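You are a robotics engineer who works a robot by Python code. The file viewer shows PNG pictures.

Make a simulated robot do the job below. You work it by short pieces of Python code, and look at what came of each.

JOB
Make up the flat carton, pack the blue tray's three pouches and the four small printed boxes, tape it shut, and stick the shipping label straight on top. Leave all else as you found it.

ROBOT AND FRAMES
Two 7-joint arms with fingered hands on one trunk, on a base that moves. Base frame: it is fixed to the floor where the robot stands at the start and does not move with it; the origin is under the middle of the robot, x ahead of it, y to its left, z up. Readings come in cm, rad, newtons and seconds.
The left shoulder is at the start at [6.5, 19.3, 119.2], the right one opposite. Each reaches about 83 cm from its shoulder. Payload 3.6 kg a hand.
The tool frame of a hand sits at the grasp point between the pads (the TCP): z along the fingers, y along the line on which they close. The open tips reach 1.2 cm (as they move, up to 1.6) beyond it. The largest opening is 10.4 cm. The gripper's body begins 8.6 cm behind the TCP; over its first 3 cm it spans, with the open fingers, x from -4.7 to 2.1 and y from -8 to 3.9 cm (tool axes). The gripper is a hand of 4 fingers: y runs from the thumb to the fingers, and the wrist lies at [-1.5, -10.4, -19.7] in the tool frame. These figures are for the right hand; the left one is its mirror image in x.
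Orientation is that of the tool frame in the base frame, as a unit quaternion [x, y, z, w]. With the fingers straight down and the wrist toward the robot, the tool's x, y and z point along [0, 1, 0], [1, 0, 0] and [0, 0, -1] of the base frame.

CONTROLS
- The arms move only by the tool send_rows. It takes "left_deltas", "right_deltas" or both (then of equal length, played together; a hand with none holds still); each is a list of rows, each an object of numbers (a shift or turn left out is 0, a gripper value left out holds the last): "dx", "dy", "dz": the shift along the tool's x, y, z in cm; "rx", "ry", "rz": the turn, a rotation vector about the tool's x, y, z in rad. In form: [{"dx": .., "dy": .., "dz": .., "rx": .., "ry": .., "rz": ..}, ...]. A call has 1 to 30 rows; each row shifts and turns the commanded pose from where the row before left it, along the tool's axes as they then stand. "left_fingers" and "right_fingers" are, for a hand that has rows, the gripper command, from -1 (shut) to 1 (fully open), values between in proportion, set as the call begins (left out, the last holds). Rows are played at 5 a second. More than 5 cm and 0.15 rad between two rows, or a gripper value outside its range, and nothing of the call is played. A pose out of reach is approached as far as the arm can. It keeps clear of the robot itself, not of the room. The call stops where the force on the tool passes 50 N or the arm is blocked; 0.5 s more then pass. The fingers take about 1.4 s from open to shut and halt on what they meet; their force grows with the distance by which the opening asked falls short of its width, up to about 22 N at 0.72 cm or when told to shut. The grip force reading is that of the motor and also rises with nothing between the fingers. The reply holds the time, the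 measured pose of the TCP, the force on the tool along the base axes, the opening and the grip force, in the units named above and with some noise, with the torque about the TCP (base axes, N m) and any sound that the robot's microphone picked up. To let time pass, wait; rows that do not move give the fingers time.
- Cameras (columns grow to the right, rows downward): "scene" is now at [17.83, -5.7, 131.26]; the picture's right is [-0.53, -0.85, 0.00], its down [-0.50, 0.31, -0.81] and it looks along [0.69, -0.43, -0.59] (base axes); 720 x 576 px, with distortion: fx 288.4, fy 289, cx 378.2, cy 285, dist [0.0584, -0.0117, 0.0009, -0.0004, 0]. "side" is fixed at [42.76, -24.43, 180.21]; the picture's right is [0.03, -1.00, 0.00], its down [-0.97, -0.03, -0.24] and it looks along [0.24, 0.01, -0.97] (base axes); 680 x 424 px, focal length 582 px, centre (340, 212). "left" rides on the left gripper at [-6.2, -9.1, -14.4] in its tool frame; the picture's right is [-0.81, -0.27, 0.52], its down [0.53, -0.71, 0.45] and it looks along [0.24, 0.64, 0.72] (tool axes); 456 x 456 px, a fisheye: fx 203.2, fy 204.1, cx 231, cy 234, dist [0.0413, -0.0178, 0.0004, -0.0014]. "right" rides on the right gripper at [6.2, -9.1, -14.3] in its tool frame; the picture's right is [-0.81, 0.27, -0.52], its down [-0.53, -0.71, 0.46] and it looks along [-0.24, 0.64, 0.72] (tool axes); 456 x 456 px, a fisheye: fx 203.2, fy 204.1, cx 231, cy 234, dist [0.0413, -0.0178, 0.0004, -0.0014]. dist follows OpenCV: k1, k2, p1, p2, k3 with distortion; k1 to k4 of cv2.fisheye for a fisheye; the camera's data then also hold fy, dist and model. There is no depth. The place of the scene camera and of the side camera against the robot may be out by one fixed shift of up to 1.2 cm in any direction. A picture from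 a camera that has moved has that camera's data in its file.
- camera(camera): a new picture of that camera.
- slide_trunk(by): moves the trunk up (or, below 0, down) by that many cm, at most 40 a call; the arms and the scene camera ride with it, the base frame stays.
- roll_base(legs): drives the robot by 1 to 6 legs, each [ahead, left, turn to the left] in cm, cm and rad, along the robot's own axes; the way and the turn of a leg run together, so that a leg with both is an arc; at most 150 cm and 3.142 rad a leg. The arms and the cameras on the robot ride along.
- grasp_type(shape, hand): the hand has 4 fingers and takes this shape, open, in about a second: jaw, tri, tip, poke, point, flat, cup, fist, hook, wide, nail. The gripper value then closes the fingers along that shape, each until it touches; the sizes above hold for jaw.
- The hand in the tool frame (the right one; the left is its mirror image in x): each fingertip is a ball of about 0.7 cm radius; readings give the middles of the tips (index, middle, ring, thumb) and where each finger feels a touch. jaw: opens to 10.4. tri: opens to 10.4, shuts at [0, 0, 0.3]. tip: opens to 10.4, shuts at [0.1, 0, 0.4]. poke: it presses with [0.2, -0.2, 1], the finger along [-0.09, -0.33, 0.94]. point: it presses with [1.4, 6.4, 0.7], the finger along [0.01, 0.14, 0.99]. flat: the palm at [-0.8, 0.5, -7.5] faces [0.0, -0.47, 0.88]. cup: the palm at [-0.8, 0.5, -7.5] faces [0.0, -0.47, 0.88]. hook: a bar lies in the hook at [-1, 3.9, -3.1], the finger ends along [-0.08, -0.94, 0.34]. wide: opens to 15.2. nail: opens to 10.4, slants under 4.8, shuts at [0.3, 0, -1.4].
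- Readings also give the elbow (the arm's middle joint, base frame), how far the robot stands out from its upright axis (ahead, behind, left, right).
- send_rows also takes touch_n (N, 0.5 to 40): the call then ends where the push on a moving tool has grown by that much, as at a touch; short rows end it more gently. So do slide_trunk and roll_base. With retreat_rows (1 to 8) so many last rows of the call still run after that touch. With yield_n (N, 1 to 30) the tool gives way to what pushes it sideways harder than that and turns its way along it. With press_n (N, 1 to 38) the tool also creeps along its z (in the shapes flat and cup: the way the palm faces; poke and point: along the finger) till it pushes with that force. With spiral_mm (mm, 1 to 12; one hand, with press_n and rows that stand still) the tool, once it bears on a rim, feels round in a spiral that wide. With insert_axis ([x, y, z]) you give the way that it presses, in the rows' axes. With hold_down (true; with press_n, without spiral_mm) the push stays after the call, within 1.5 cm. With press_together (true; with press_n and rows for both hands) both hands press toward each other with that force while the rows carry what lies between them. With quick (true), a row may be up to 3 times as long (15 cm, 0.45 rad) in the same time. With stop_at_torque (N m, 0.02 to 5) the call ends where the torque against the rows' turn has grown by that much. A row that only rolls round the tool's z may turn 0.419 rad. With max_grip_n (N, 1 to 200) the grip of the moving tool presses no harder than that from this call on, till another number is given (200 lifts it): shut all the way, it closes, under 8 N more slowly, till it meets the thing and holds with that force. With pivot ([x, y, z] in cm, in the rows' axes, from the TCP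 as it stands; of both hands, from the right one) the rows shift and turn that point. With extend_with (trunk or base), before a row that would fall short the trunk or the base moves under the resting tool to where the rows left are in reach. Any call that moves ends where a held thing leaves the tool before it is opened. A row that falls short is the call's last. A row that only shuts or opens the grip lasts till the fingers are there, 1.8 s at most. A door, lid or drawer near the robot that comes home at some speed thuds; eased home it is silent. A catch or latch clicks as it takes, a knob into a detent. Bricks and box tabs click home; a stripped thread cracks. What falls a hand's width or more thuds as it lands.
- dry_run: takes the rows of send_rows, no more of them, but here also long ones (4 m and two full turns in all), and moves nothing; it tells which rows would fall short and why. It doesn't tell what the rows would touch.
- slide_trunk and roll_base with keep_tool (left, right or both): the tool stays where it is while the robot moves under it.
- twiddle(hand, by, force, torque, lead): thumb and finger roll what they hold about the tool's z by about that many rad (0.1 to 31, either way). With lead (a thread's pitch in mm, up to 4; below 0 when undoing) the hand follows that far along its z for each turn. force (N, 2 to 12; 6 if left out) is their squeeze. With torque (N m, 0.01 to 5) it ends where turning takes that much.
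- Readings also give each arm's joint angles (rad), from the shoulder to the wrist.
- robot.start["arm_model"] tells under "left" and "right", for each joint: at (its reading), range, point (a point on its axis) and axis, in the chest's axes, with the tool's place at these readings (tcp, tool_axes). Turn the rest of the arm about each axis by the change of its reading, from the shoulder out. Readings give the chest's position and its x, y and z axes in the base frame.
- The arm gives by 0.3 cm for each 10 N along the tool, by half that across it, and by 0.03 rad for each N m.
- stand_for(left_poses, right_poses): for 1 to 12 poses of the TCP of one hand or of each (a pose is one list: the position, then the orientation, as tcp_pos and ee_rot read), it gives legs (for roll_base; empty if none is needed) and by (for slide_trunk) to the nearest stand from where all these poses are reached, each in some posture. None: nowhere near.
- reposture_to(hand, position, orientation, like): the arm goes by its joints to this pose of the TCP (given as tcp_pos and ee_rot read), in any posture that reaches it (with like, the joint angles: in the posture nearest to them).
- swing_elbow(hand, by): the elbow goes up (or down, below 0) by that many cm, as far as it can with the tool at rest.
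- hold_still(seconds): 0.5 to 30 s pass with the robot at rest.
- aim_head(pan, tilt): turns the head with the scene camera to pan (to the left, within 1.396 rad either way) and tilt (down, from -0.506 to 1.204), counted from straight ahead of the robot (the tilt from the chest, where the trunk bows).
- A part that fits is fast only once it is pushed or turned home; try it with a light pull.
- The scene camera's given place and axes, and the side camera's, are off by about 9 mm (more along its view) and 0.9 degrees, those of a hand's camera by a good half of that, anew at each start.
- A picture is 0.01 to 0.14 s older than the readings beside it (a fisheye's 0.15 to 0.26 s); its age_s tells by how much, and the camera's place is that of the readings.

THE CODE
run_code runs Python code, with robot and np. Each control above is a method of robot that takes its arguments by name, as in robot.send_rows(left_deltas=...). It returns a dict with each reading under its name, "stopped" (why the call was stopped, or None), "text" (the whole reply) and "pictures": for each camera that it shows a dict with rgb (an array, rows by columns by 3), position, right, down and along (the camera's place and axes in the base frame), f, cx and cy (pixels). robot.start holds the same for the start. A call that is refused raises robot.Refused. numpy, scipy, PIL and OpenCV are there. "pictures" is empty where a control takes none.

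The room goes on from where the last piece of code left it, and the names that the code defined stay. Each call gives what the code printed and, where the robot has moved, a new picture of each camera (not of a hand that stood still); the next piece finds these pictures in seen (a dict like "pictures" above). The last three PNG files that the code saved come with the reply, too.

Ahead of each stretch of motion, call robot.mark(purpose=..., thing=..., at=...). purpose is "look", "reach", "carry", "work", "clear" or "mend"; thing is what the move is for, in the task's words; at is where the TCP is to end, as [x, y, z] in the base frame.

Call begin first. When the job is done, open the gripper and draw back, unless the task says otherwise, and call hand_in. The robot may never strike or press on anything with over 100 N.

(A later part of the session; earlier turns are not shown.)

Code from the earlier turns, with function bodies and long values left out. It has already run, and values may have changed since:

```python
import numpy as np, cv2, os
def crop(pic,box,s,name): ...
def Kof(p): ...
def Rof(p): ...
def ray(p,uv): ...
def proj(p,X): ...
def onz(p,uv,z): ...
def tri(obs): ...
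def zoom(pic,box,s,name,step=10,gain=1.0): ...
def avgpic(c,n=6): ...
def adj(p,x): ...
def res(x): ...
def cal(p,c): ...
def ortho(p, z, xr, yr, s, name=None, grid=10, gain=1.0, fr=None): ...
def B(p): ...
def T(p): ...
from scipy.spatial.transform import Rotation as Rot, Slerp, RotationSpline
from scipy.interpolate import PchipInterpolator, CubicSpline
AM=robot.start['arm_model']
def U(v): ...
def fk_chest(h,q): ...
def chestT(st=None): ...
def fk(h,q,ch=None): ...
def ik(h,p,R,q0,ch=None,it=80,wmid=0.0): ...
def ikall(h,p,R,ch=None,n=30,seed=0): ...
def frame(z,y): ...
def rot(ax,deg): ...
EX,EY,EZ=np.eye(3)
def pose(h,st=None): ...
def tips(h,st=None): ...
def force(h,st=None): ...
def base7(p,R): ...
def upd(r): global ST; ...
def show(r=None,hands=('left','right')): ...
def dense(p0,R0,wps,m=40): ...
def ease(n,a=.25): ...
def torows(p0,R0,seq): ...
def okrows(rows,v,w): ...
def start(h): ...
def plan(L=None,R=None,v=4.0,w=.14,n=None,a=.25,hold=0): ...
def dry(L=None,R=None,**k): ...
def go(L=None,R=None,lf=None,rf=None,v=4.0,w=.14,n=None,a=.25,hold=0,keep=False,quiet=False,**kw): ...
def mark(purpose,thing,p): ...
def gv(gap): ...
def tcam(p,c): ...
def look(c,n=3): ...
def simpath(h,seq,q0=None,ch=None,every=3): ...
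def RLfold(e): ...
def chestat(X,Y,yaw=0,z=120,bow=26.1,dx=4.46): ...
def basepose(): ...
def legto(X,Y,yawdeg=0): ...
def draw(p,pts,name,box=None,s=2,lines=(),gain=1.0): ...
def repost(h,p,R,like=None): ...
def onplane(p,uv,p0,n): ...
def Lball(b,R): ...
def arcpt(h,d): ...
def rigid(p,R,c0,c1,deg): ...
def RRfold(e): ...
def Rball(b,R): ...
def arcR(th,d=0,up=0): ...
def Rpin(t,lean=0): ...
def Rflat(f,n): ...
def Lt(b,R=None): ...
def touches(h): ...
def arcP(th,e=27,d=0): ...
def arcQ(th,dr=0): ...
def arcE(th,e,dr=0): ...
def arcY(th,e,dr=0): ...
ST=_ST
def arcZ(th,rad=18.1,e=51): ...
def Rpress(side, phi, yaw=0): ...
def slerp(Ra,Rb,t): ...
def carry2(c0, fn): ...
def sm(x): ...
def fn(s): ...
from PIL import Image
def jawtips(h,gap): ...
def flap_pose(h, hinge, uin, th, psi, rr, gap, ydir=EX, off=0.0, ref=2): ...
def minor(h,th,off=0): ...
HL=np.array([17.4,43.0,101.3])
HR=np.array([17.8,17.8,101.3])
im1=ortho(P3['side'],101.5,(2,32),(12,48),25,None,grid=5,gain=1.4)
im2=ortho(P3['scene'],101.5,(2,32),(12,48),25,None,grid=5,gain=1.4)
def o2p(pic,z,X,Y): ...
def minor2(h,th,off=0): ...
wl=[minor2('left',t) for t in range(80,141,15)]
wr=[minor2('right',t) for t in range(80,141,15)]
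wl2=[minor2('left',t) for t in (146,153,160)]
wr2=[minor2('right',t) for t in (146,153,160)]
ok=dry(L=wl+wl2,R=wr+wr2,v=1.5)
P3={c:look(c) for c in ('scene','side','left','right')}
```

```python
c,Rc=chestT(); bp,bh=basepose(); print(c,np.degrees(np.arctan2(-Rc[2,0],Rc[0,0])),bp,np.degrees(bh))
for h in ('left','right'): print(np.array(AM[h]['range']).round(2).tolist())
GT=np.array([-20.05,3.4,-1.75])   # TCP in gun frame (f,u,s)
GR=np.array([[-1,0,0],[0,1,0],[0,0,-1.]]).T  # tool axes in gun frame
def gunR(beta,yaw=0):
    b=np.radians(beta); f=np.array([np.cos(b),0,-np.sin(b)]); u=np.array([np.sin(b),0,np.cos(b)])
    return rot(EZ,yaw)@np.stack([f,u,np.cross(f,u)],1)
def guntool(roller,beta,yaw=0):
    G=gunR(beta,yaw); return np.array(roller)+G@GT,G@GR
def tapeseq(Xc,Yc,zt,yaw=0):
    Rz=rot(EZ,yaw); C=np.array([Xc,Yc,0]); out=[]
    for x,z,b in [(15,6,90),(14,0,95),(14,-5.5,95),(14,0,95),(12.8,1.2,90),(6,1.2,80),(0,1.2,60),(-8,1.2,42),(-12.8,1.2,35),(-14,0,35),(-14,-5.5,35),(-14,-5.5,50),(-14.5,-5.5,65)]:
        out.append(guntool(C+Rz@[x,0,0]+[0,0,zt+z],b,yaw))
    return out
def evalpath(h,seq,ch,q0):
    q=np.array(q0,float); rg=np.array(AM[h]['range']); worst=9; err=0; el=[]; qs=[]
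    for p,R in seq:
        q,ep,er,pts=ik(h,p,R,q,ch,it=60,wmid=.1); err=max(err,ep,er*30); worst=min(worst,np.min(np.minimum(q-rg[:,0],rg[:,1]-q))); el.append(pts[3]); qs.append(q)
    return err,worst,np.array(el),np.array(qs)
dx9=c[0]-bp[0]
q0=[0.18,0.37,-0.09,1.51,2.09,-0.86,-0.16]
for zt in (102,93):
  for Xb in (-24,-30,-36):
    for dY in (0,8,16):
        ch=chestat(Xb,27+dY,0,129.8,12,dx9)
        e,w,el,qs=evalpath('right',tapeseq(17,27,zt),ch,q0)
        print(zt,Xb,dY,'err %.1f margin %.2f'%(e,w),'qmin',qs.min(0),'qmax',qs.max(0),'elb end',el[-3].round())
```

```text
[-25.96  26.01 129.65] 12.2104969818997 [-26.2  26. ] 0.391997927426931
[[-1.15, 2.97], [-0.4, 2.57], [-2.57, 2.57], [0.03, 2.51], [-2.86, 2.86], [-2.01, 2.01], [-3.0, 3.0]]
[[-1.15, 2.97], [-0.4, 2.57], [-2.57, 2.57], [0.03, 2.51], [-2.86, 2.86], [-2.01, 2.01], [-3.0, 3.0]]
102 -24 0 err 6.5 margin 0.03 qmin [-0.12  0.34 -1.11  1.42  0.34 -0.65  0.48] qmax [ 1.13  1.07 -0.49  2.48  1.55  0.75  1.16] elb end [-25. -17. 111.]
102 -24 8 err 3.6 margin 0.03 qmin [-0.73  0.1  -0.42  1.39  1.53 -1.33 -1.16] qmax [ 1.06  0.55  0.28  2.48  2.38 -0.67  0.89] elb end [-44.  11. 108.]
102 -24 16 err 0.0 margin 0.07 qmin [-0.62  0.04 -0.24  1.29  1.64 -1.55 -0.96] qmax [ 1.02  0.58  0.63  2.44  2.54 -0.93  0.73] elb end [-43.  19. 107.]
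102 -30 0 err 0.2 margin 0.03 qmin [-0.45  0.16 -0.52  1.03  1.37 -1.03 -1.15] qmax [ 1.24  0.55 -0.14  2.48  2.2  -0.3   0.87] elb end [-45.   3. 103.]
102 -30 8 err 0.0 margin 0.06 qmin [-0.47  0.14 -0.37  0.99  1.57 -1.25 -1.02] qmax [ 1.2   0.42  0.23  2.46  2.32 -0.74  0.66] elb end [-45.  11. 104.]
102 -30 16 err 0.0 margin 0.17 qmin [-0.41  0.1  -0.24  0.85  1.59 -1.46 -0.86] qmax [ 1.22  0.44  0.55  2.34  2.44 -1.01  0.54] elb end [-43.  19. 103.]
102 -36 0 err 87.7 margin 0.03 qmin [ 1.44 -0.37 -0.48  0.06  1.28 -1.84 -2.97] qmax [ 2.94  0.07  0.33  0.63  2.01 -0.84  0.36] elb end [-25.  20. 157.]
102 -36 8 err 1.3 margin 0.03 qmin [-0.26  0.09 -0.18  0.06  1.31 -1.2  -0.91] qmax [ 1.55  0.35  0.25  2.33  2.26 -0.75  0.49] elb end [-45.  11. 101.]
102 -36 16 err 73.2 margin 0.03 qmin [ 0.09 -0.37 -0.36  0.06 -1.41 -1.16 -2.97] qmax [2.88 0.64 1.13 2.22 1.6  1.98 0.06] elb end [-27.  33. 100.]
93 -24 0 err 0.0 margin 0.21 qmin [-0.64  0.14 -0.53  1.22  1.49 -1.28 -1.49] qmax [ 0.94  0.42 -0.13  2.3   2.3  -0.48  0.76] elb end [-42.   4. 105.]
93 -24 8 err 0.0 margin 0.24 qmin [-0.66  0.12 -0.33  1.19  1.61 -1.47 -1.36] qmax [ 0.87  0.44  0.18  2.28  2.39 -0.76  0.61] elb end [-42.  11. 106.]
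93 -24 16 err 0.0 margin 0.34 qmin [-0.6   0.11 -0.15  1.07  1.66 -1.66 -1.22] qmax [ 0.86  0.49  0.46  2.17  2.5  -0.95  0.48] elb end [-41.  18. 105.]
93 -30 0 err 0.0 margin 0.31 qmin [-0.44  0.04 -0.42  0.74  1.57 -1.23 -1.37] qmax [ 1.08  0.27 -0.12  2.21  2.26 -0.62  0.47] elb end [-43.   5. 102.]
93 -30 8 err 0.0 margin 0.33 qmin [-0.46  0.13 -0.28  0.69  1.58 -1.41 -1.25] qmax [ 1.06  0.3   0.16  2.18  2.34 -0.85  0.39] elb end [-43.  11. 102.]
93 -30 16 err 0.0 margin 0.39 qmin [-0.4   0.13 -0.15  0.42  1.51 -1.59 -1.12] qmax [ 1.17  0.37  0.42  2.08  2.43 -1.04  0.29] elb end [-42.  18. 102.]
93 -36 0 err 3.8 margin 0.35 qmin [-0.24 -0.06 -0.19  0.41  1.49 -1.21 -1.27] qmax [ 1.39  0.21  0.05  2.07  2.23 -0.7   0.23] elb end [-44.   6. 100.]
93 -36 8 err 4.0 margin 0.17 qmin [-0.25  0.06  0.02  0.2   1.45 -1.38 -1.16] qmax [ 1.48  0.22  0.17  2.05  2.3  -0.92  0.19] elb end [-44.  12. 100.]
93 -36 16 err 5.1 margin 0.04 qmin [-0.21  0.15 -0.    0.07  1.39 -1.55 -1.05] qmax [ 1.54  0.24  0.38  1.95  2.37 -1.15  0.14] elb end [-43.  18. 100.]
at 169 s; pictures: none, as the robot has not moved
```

```python
for q in ([-0.35,0.12,0,1.2,1.2,-0.9,0.2],[-0.45,0.1,0.1,1.5,1.0,-1.0,0.3],[-0.5,0.1,0.1,1.7,0.6,-1.2,0.3],[-0.3,0.1,0.1,1.3,0.5,-0.9,0.3]):
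    p,R,pts,ax=fk('left',q); print(q,'tcp',p,'z',R[:,2],'y',R[:,1],'el',pts[3].round(),'wr',pts[5].round())
C0=np.array([16.1,30.4,0]); yaw0=1.1
Rp=rot(EZ,yaw0)@frame(-EZ,EX); pp=C0+rot(EZ,yaw0)@[9.1,0.3,0]+[0,0,108.0]
C1=np.array([19,29,0]); fy=rigid(pp,Rp,C0,C1,90-yaw0)
seq=[minor2('right',130),minor2('right',90,.5),(np.array([21,28,113.5]),Rp),(pp+[0,0,5],Rp),(pp,Rp)]+[fy(s) for s in np.linspace(.2,1,5)]+[(fy(1)[0]+[0,0,5],fy(1)[1])]
qq=simpath('right',seq,every=1)
Rg=frame(-EZ,EY); pg=np.array([13.2,73,81.4])
for (X,Y,yw,z,bow) in [(-28,50,15,129.7,12.2),(-26,48,15,129.7,12.2),(-26,46,10,124,21),(-28,46,15,120,26),(-28,43,0,120,26),(-28,43,15,120,26)]:
    ch=chestat(X,Y,yw,z,bow,np.interp(z,[120,129.7],[4.46,.24]))
    e,w,el,qs=evalpath('right',[(pg+[0,-15,30],Rg),(pg+[0,0,15],Rg),(pg,Rg)],ch,qq)
    print((X,Y,yw,z),'err %.1f m %.2f'%(e,w),el.round().tolist(),qs[-1])
```

```text
[-0.35, 0.12, 0, 1.2, 1.2, -0.9, 0.2] tcp [-21.75  33.06  62.87] z [-0.23 -0.93 -0.27] y [ 0.48  0.13 -0.87] el [-38.  49. 101.] wr [-23.  51.  77.]
[-0.45, 0.1, 0.1, 1.5, 1.0, -1.0, 0.3] tcp [-19.87  35.76  66.61] z [-0.27 -0.89 -0.38] y [ 0.55  0.18 -0.81] el [-41.  49. 103.] wr [-21.  52.  82.]
[-0.5, 0.1, 0.1, 1.7, 0.6, -1.2, 0.3] tcp [-24.15  39.66  67.41] z [-0.57 -0.63 -0.53] y [ 0.57  0.16 -0.8 ] el [-42.  49. 104.] wr [-20.  52.  86.]
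[-0.3, 0.1, 0.1, 1.3, 0.5, -0.9, 0.3] tcp [-20.88  43.7   58.28] z [-0.49 -0.57 -0.67] y [ 0.6   0.34 -0.72] el [-37.  49. 101.] wr [-19.  52.  79.]
0 err 0.0 0.00 q [ 0.96  0.5  -0.95  2.06  0.53 -1.56  1.21] elb [ -3.  -6. 109.] wr [  9.  18. 119.]
1 err 0.0 0.00 q [ 0.87  0.62 -0.8   2.17  0.64 -1.33  1.28] elb [ -6. -10. 109.] wr [  8.  13. 121.]
2 err 0.0 0.00 q [ 1.49  0.3  -1.11  1.9   0.72 -1.86  1.23] elb [  6.   0. 122.] wr [ 11.  26. 133.]
3 err 0.0 0.00 q [ 1.57  0.22 -1.2   1.66  0.75 -1.71  1.2 ] elb [  7.   3. 124.] wr [ 15.  29. 133.]
4 err 0.0 0.00 q [ 1.52  0.25 -1.29  1.67  0.7  -1.62  1.26] elb [  6.   2. 122.] wr [ 15.  29. 128.]
5 err 0.0 0.00 q [ 1.54  0.26 -1.31  1.64  0.81 -1.41  0.99] elb [  6.   2. 123.] wr [ 16.  29. 128.]
6 err 0.0 0.00 q [ 1.55  0.26 -1.31  1.6   0.95 -1.25  0.68] elb [  6.   2. 123.] wr [ 17.  28. 128.]
7 err 0.0 0.00 q [ 1.55  0.26 -1.3   1.55  1.14 -1.15  0.32] elb [  6.   2. 123.] wr [ 18.  28. 128.]
8 err 0.0 0.00 q [ 1.53  0.24 -1.27  1.5   1.34 -1.14 -0.06] elb [  6.   2. 122.] wr [ 19.  28. 128.]
9 err 0.0 0.00 q [ 1.52  0.22 -1.24  1.45  1.53 -1.21 -0.43] elb [  6.   3. 122.] wr [ 20.  28. 128.]
10 err 0.0 0.00 q [ 1.6   0.21 -1.19  1.45  1.58 -1.28 -0.39] elb [  7.   3. 125.] wr [ 20.  28. 133.]
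(-28, 50, 15, 129.7) err 0.0 m 0.50 [[8.0, 21.0, 123.0], [7.0, 35.0, 115.0], [2.0, 38.0, 108.0]] [ 1.02  0.1  -1.23  1.06  1.13 -0.81 -0.57]
(-26, 48, 15, 129.7) err 0.0 m 0.46 [[10.0, 20.0, 123.0], [9.0, 34.0, 115.0], [3.0, 37.0, 108.0]] [ 1.02  0.06 -1.27  1.07  1.08 -0.8  -0.48]
(-26, 46, 10, 124) err 0.0 m 0.39 [[12.0, 21.0, 120.0], [11.0, 34.0, 113.0], [6.0, 35.0, 104.0]] [ 1.27 -0.01 -1.35  1.21  1.05 -0.89 -0.3 ]
(-28, 46, 15, 120) err 0.0 m 0.54 [[14.0, 22.0, 118.0], [13.0, 34.0, 111.0], [9.0, 34.0, 102.0]] [ 1.42  0.14 -1.33  1.41  1.05 -0.96 -0.15]
(-28, 43, 0, 120) err 0.0 m 0.07 [[10.0, 22.0, 119.0], [7.0, 35.0, 112.0], [2.0, 37.0, 104.0]] [ 1.43 -0.33 -1.34  0.94  1.13 -0.96 -0.46]
(-28, 43, 15, 120) err 0.0 m 0.44 [[14.0, 22.0, 118.0], [12.0, 34.0, 111.0], [8.0, 34.0, 102.0]] [ 1.44  0.04 -1.33  1.28  1.06 -0.95 -0.18]
at 169 s; pictures: none, as the robot has not moved
```

```python
Rrest=frame([0.1,-1,-.25],EX); prest=np.array([-8,29,90.])
wl=[minor2('left',135,.1),minor2('left',105,.3),minor2('left',80,1.0),(np.array([15,42,108.5]),frame([0,-.75,-.66],EX)),(np.array([8,51,107]),frame([0,-.9,-.4],EX)),(np.array([-4,48,100]),frame([0.05,-1,-.3],EX)),(prest,Rrest)]
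wr=[minor2('right',135,.1),minor2('right',105,.3),minor2('right',80,1.0),(np.array([18.5,25.5,111.5]),frame([0,.35,-.94],EX)),(np.array([21.5,28.5,114]),frame([0,.1,-1],EX)),(pp+[0,0,5.5],Rp),(pp+[0,0,4.5],Rp)]
def sync(wl,wr):
    # both hands pass their k-th waypoints together
    def mk(h,w,d):
        p0,R0=start(h); ps=np.array([p0]+[x[0] for x in w]); Rs=Rot.from_matrix(np.array([R0]+[x[1] for x in w]))
        fp=PchipInterpolator(d,ps); fr=Slerp(d,Rs)
        return lambda s:(fp(np.clip(s,0,1)*d[-1]),fr(np.clip(s,0,1)*d[-1]).as_matrix())
    def seg(h,w):
        p0,R0=start(h); out=[]
        for p,R in w:
            out.append(max(np.linalg.norm(p-p0),30*np.linalg.norm(Rot.from_matrix(R0.T@R).as_rotvec()),1e-2)); p0,R0=p,R
        return np.array(out)
    d=np.r_[0,np.cumsum(np.maximum(seg('left',wl),seg('right',wr)))]
    return mk('left',wl,d),mk('right',wr,d)
fl,fr_=sync(wl,wr)
print(dry(L=fl,R=fr_,v=3.5))
```

```text
29 rows: every row is in reach
True
at 169 s; pictures: scene, side
```

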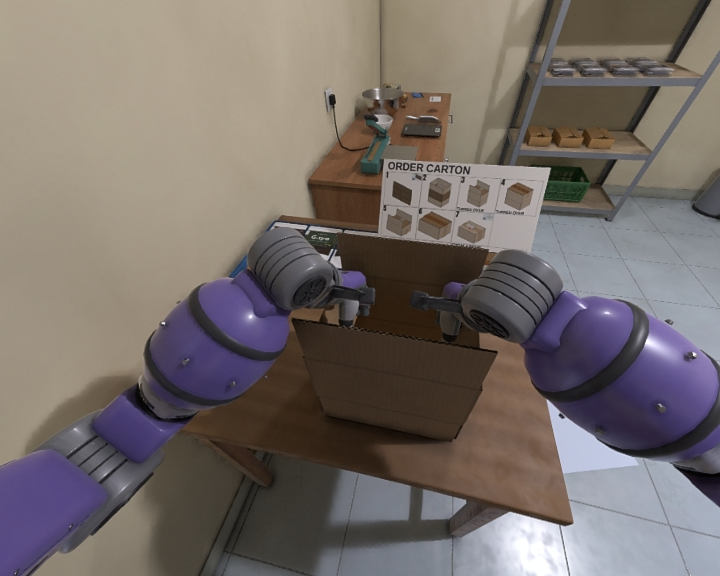

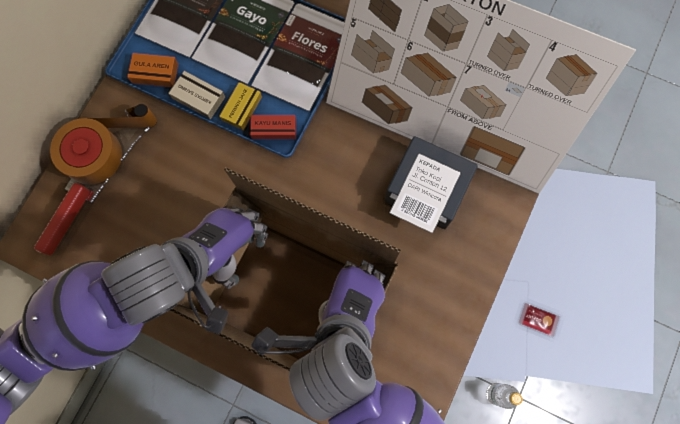

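```python
mark('reach','carton long flap',pp)
r=go(L=fl,R=fr_,v=3.5)
P3={c:look(c) for c in ('scene','side','right')}
im1=ortho(P3['side'],101.5,(2,32),(12,48),25,None,grid=5,gain=1.4)
im2=ortho(P3['scene'],101.5,(2,32),(12,48),25,None,grid=5,gain=1.4)
Image.fromarray(np.hstack([im1,im2])).save('a.png')
t=tips('right')
draw(P3['right'],[],'b.png',s=2,lines=[((25.1,42.5,110.65),(25.55,18.3,110.65)),((6.7,42.5,110.65),(7.1,18.3,110.65))],gain=1.3)
```

```text
t 175.7 stopped: None
  > left joints allow a turn about the tool's z of: [2.967, -0.175]
  > right joints allow a turn about the tool's z of: [1.571, -2.269]
left p [-8.07 29.03 90.23] z [ 0.1  -0.96 -0.24] y [0.99 0.1  0.02] F [ 0.57 -0.29  0.  ] M [-0.03  0.02  0.01] gap 5.03 grip 0.1
    q [-0.65  0.21 -0.08  2.05  1.89 -0.64 -0.6 ] elbow [-45.63  51.66 107.11]
right p [ 25.26  30.88 112.58] z [-0. -0. -1.] y [ 1.    0.02 -0.  ] F [ 0.13 -0.05 -0.3 ] M [-0.01  0.02  0.  ] gap 5.0 grip 0.1
    q [ 1.56  0.21 -1.19  1.67  0.73 -1.73  1.2 ] elbow [  6.41   2.87 123.3 ]
    err left [-0.07  0.03  0.23] 0.3 rows 29
    err right [0.06 0.01 0.08] 0.3 rows 29
at 176 s; pictures: scene, right, left, side, a.png, b.png
```

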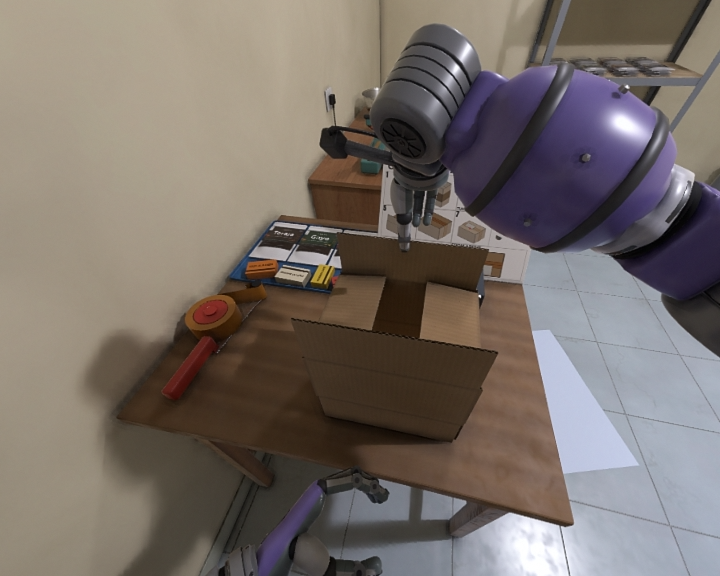

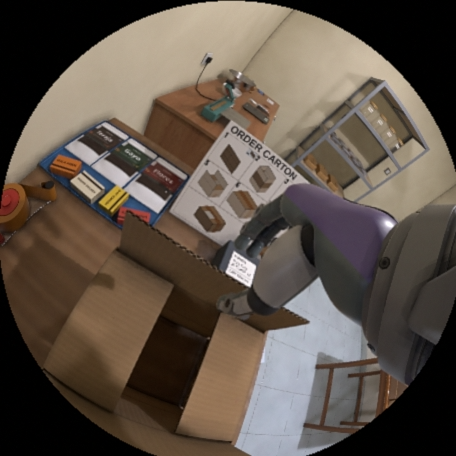

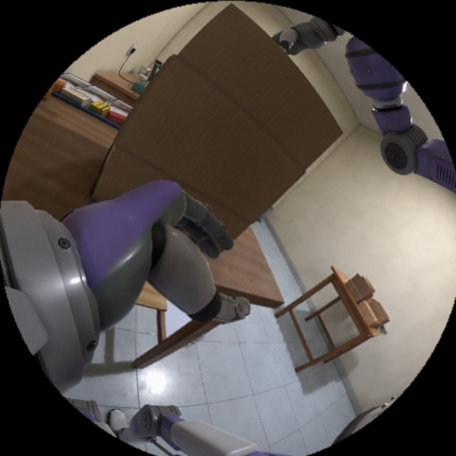

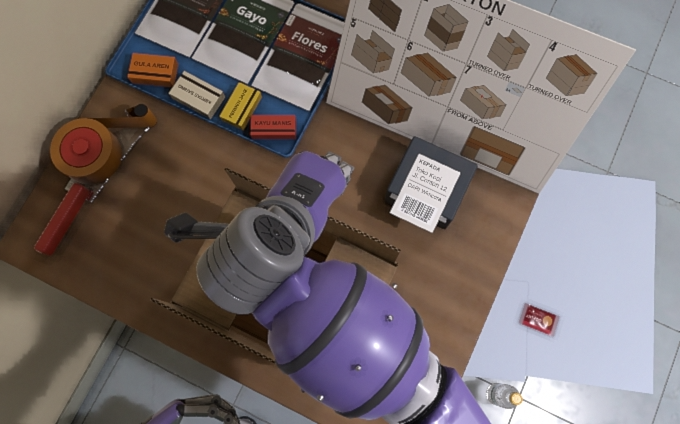

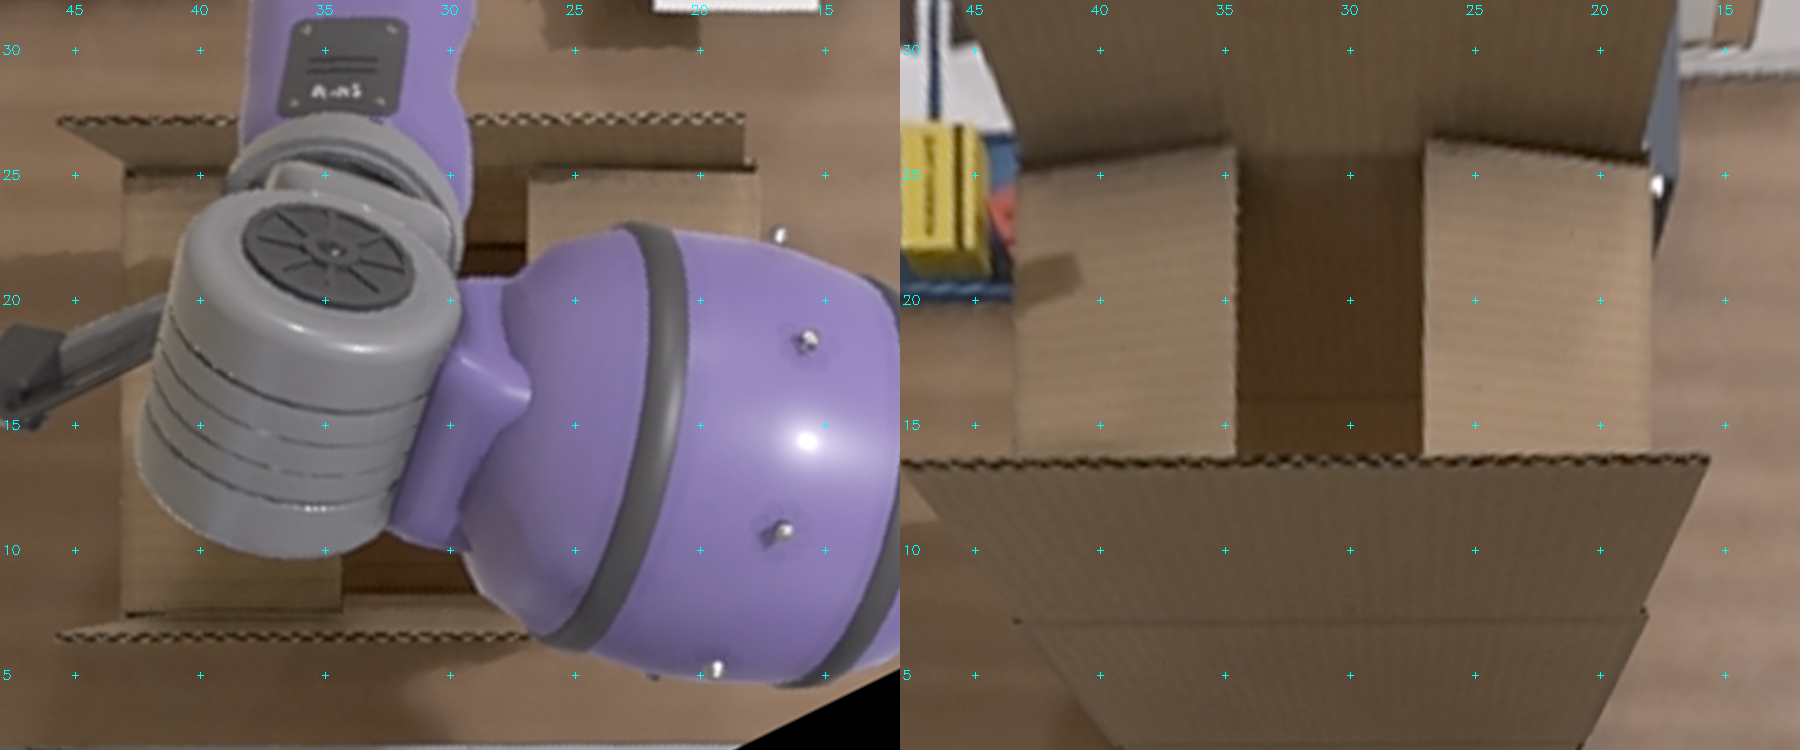

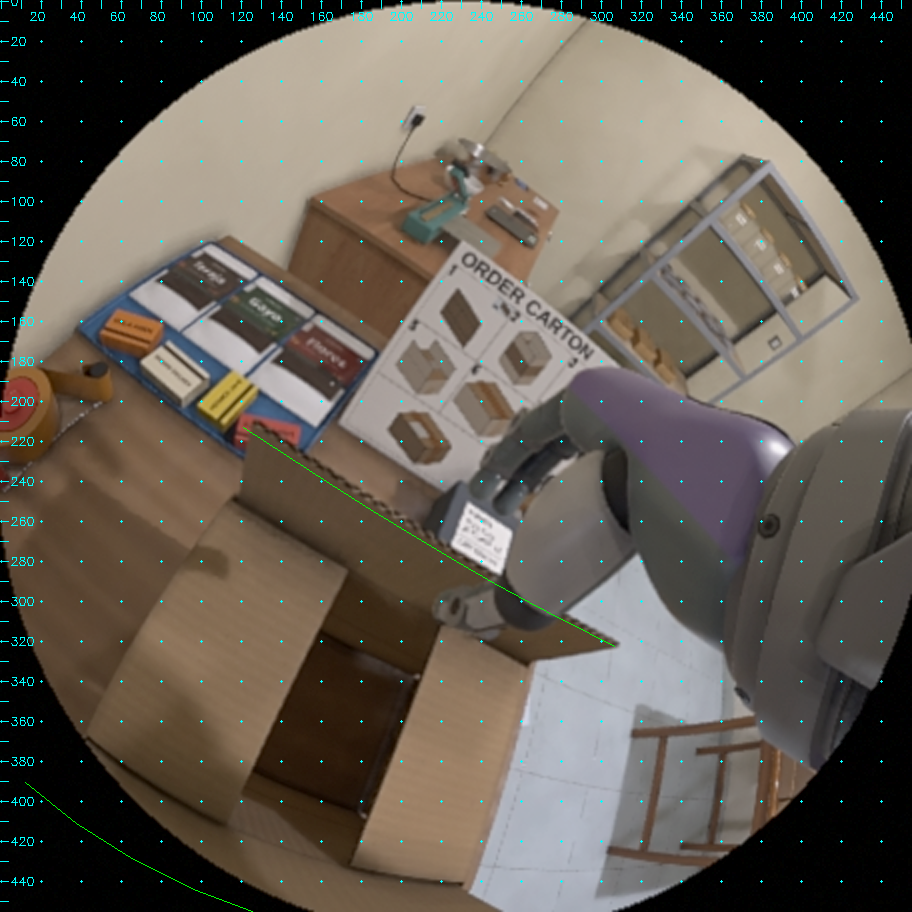

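```python
pp=np.array([25.4,30.7,108.0]); C0=pp*[1,1,0]-rot(EZ,yaw0)@[9.1,0.1,0]
r=go(R=[(pp,Rp)],rf=gv(2.0),v=1.5,quiet=True)
r=go(R=[(pp,Rp)],rf=-1,n=1,hold=1,max_grip_n=12)
print(np.array(ST['right_fingertips']))
C1=np.array([19,28,0]); p_,R_=pose('right'); fy=rigid(p_,R_,C0,C1,90-yaw0)
print(dry(R=fy,v=2.5,w=.12))
```

```text
t 177.9 stopped: None
  > right_touch: [[0.65, 0.07, 0.5], [-1.13, 0.04, 0.46], [-2.71, 0.02, 0.12], [0.03, -0.29, 0.29]]
  > right joints allow a turn about the tool's z of: [1.745, -2.269]
right p [ 25.26  30.6  108.02] z [-0.    0.01 -1.  ] y [ 1.    0.02 -0.  ] F [0.59 0.16 0.3 ] M [-0.01  0.03  0.01] gap 0.0 grip 4.4
    q [ 1.47  0.24 -1.23  1.68  0.66 -1.65  1.21] elbow [  6.39   1.96 120.45]
    err right [-0.14 -0.1   0.02] 0.6 rows 2
[[ 0.57  0.67  0.56]
 [-1.13  0.58  0.36]
 [-2.8   0.6   0.08]
 [-0.08 -1.02  0.3 ]]
16 rows: every row is in reach
True
at 178 s; pictures: scene, right, side
```

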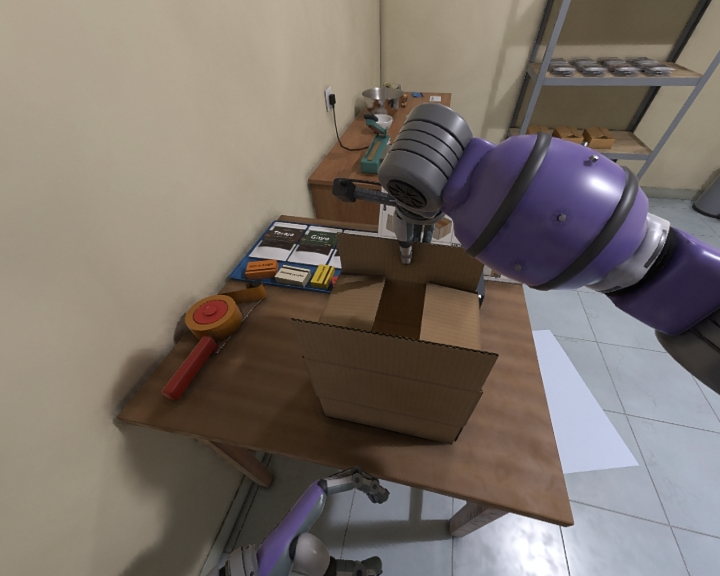

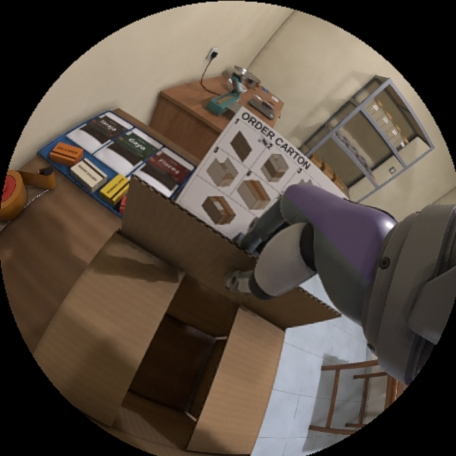

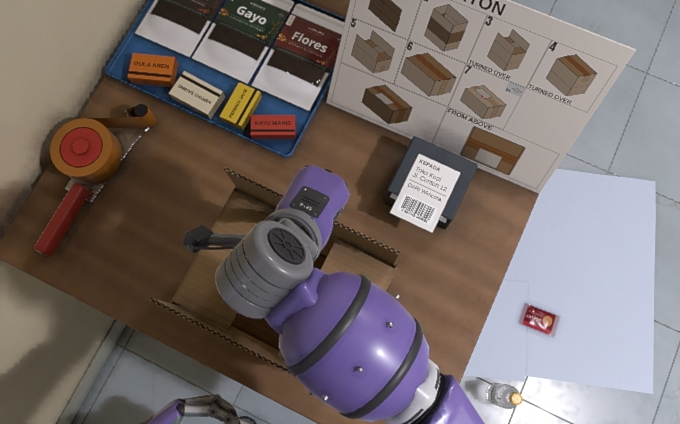

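```python
p_,R_=pose('right'); fy=rigid(p_,R_,C0,C1+[0,0,.1],90-yaw0)
mark('carry','carton',fy(1)[0])
r=go(R=fy,v=2.5,w=.11)
P3={c:look(c) for c in ('scene','side','right')}
im1=ortho(P3['side'],110.65,(2,36),(12,48),22,None,grid=5,gain=1.4)
im2=ortho(P3['scene'],110.65,(2,36),(12,48),22,None,grid=5,gain=1.4)
Image.fromarray(np.hstack([im1,im2])).save('a.png')
```

```text
t 181.9 stopped: None
  > right_touch: [[0.53, 0.32, 0.48], [-1.08, 0.02, 0.39], -, [-0.1, -0.21, 0.29]]
  > right joints allow a turn about the tool's z of: [2.967, -1.222]
right p [ 18.99  37.02 108.07] z [-0. -0. -1.] y [-0.  1. -0.] F [ 0.   0.  -1.5] M [ 0.02 -0.   -0.01] gap 0.0 grip 11.8
    q [ 1.47  0.23 -1.16  1.46  1.49 -1.27 -0.45] elbow [  6.3    2.78 120.87]
    err right [-0.01  0.07 -0.05] 0.4 rows 18
at 182 s; pictures: scene, right, side, a.png
```

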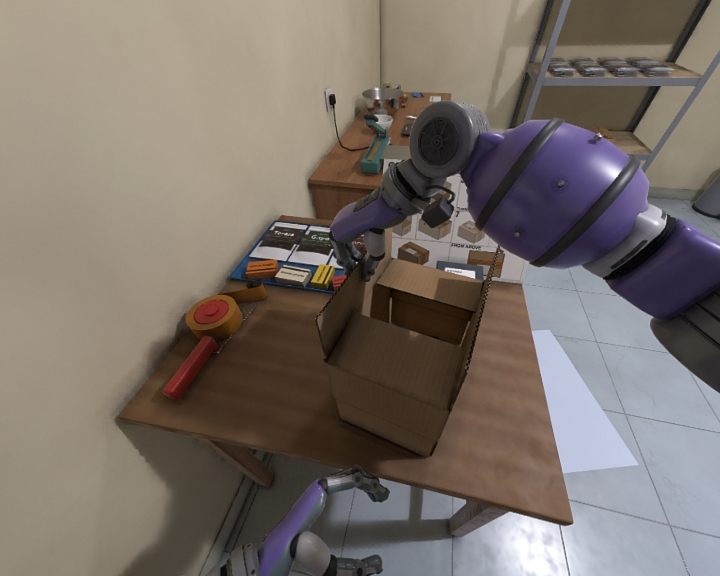

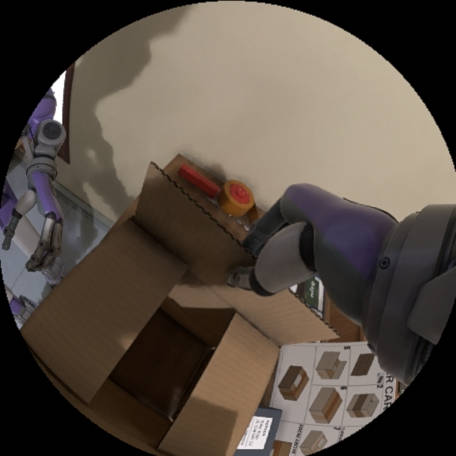

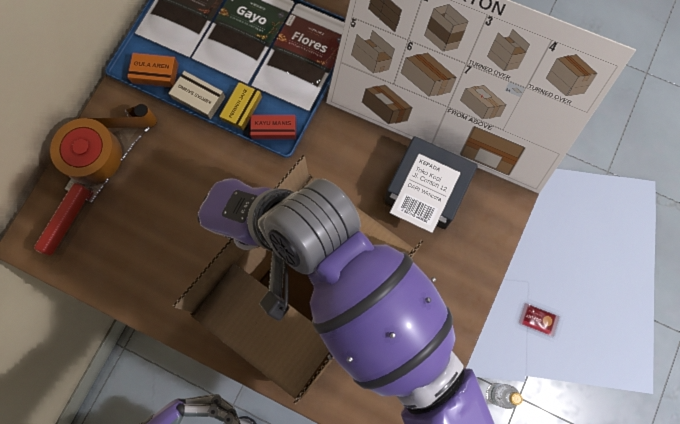

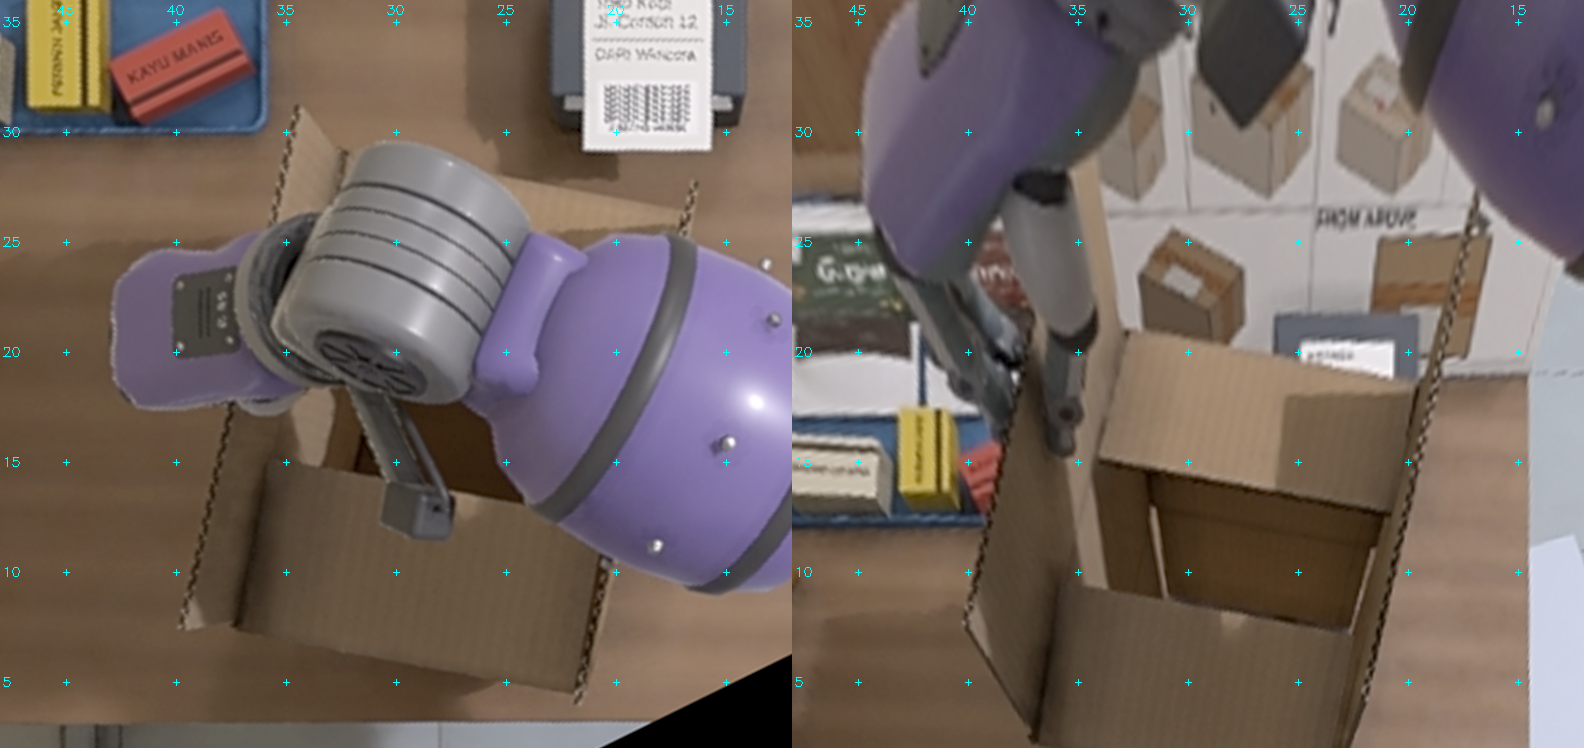

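```python
p_,R_=pose('right')
r=go(R=[(p_+[-.3,0,0],rot(EZ,13)@R_)],w=.07,n=4)
P3={c:look(c) for c in ('scene','side','right')}
im1=ortho(P3['side'],110.65,(2,36),(12,48),22,None,grid=5,gain=1.4)
im2=ortho(P3['scene'],110.65,(2,36),(12,48),22,None,grid=5,gain=1.4)
Image.fromarray(np.hstack([im1,im2])).save('a.png')
```

```text
t 183.1 stopped: None
  > right_touch: [[0.46, 0.35, 0.43], [-1.01, 0.0, 0.44], [-2.63, -0.39, -0.06], [-0.11, -0.26, 0.26]]
  > right joints allow a turn about the tool's z of: [3.316, -1.047]
right p [ 18.65  36.97 107.93] z [ 0.   -0.01 -1.  ] y [-0.22  0.97 -0.01] F [ 0.79 -0.52  0.4 ] M [-0.01 -0.   -0.02] gap 0.0 grip 12.3
    q [ 1.48  0.17 -1.14  1.34  1.61 -1.37 -0.73] elbow [  6.28   4.16 121.12]
    err right [-0.04 -0.05 -0.14] 0.2 rows 4
at 183 s; pictures: scene, right, side, a.png
```

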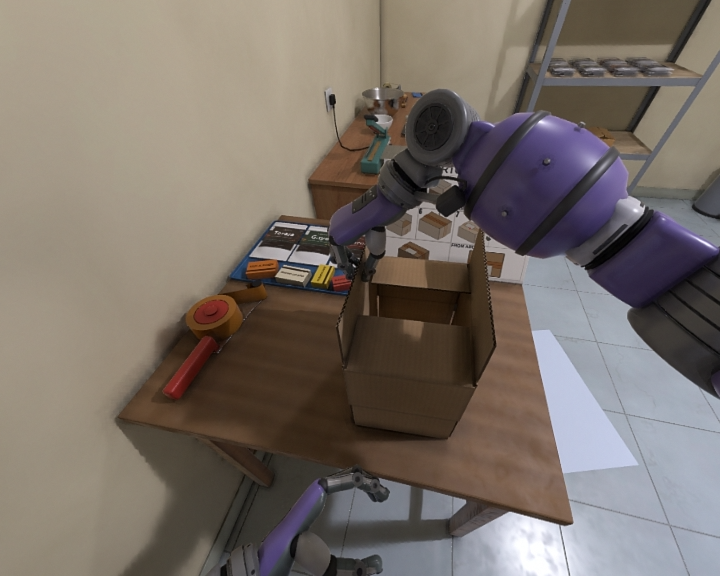

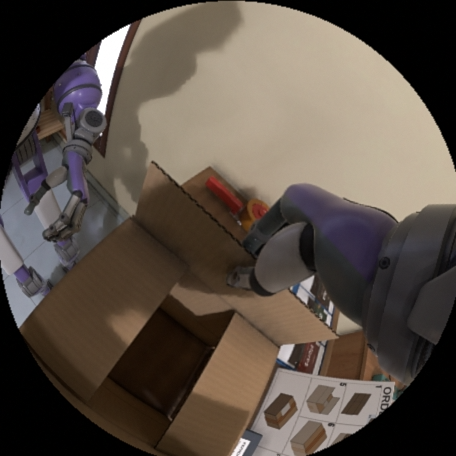

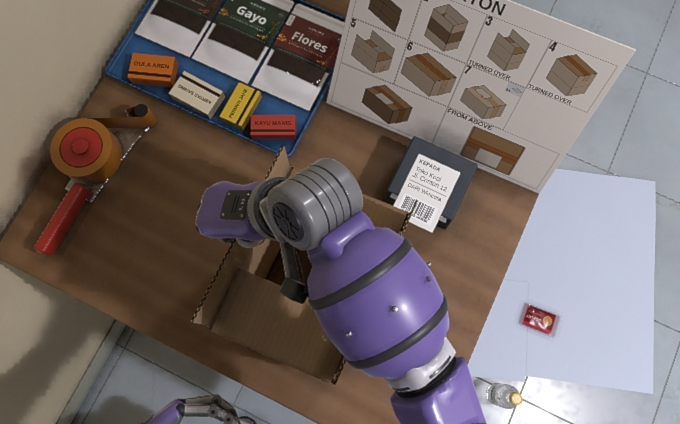

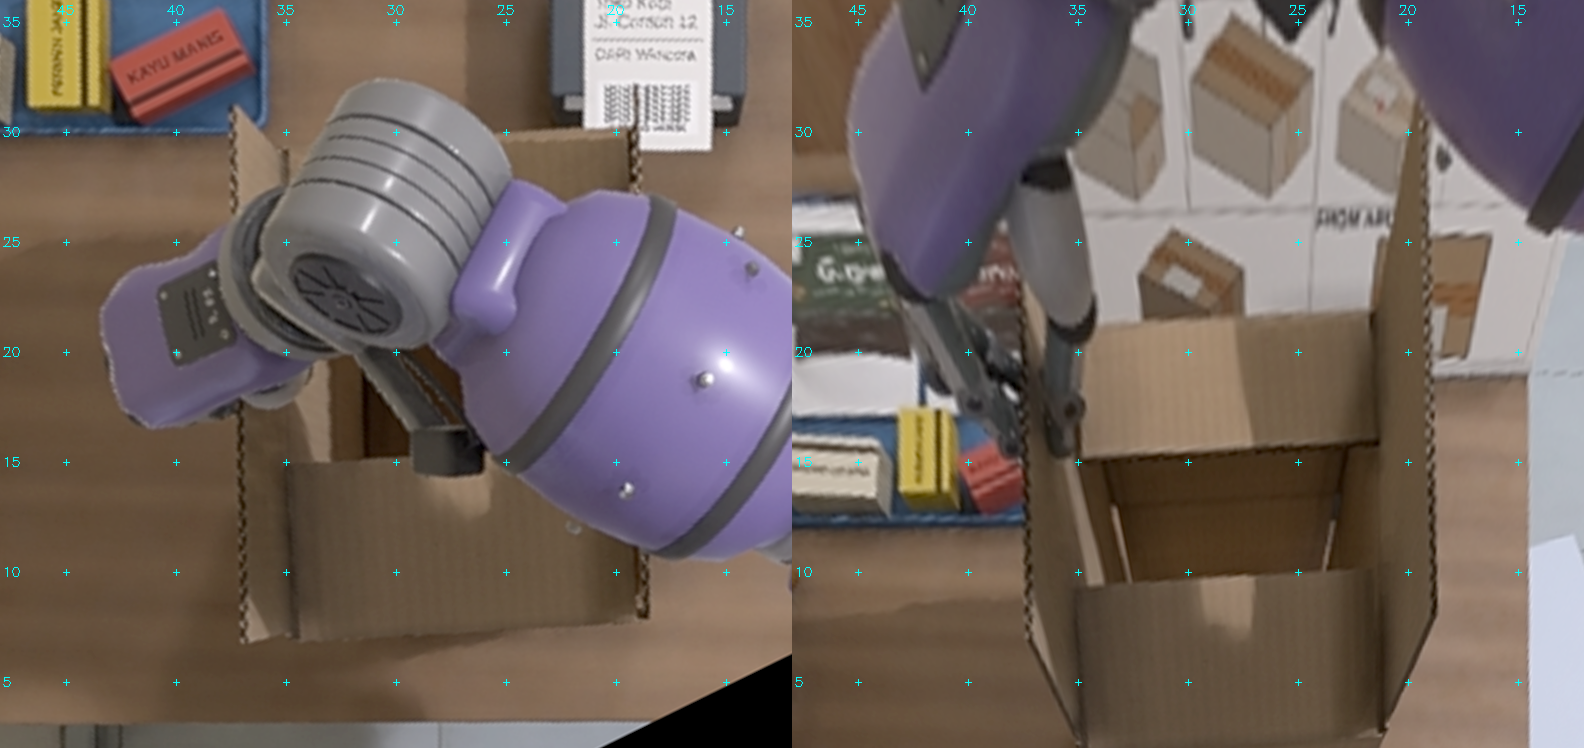

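```python
PR_=P3['right']
p_,R_=pose('right')
Rg=frame(-EZ,EY); pg=np.array([13.2,73,81.4])
mark('clear','carton long flap',[20,27.3,115])
r=go(R=[(p_+[0,0,.1],R_)],rf=gv(6),n=2,quiet=True,max_grip_n=200)
r=go(R=[(p_+[0,0,5.5],rot(EZ,-4)@R_),(np.array([20,27.3,115.]),rot(EZ,-20)@Rg)],v=3)
P3={c:look(c) for c in ('scene','side','right')}
zoom(PR_,(0,20,200,320),4,'b.png',gain=1.3)
im1=ortho(P3['side'],110.65,(2,36),(12,48),22,None,grid=5,gain=1.4)
im2=ortho(P3['scene'],110.65,(2,36),(12,48),22,None,grid=5,gain=1.4)
Image.fromarray(np.hstack([im1,im2])).save('a.png')
```

```text
t 187.5 stopped: None
  > right joints allow a turn about the tool's z of: [3.491, -1.92]
right p [ 20.21  27.49 115.01] z [ 0.  0. -1.] y [0.34 0.94 0.  ] F [-0.8   0.07  0.1 ] M [ 0.03  0.   -0.02] gap 6.14 grip 0.0
    q [ 1.55  0.52 -1.09  1.73  1.47 -1.31 -0.07] elbow [  4.08  -6.31 124.22]
    err right [0.21 0.19 0.01] 0.1 rows 9
at 187 s; pictures: scene, right, side, b.png, a.png
```

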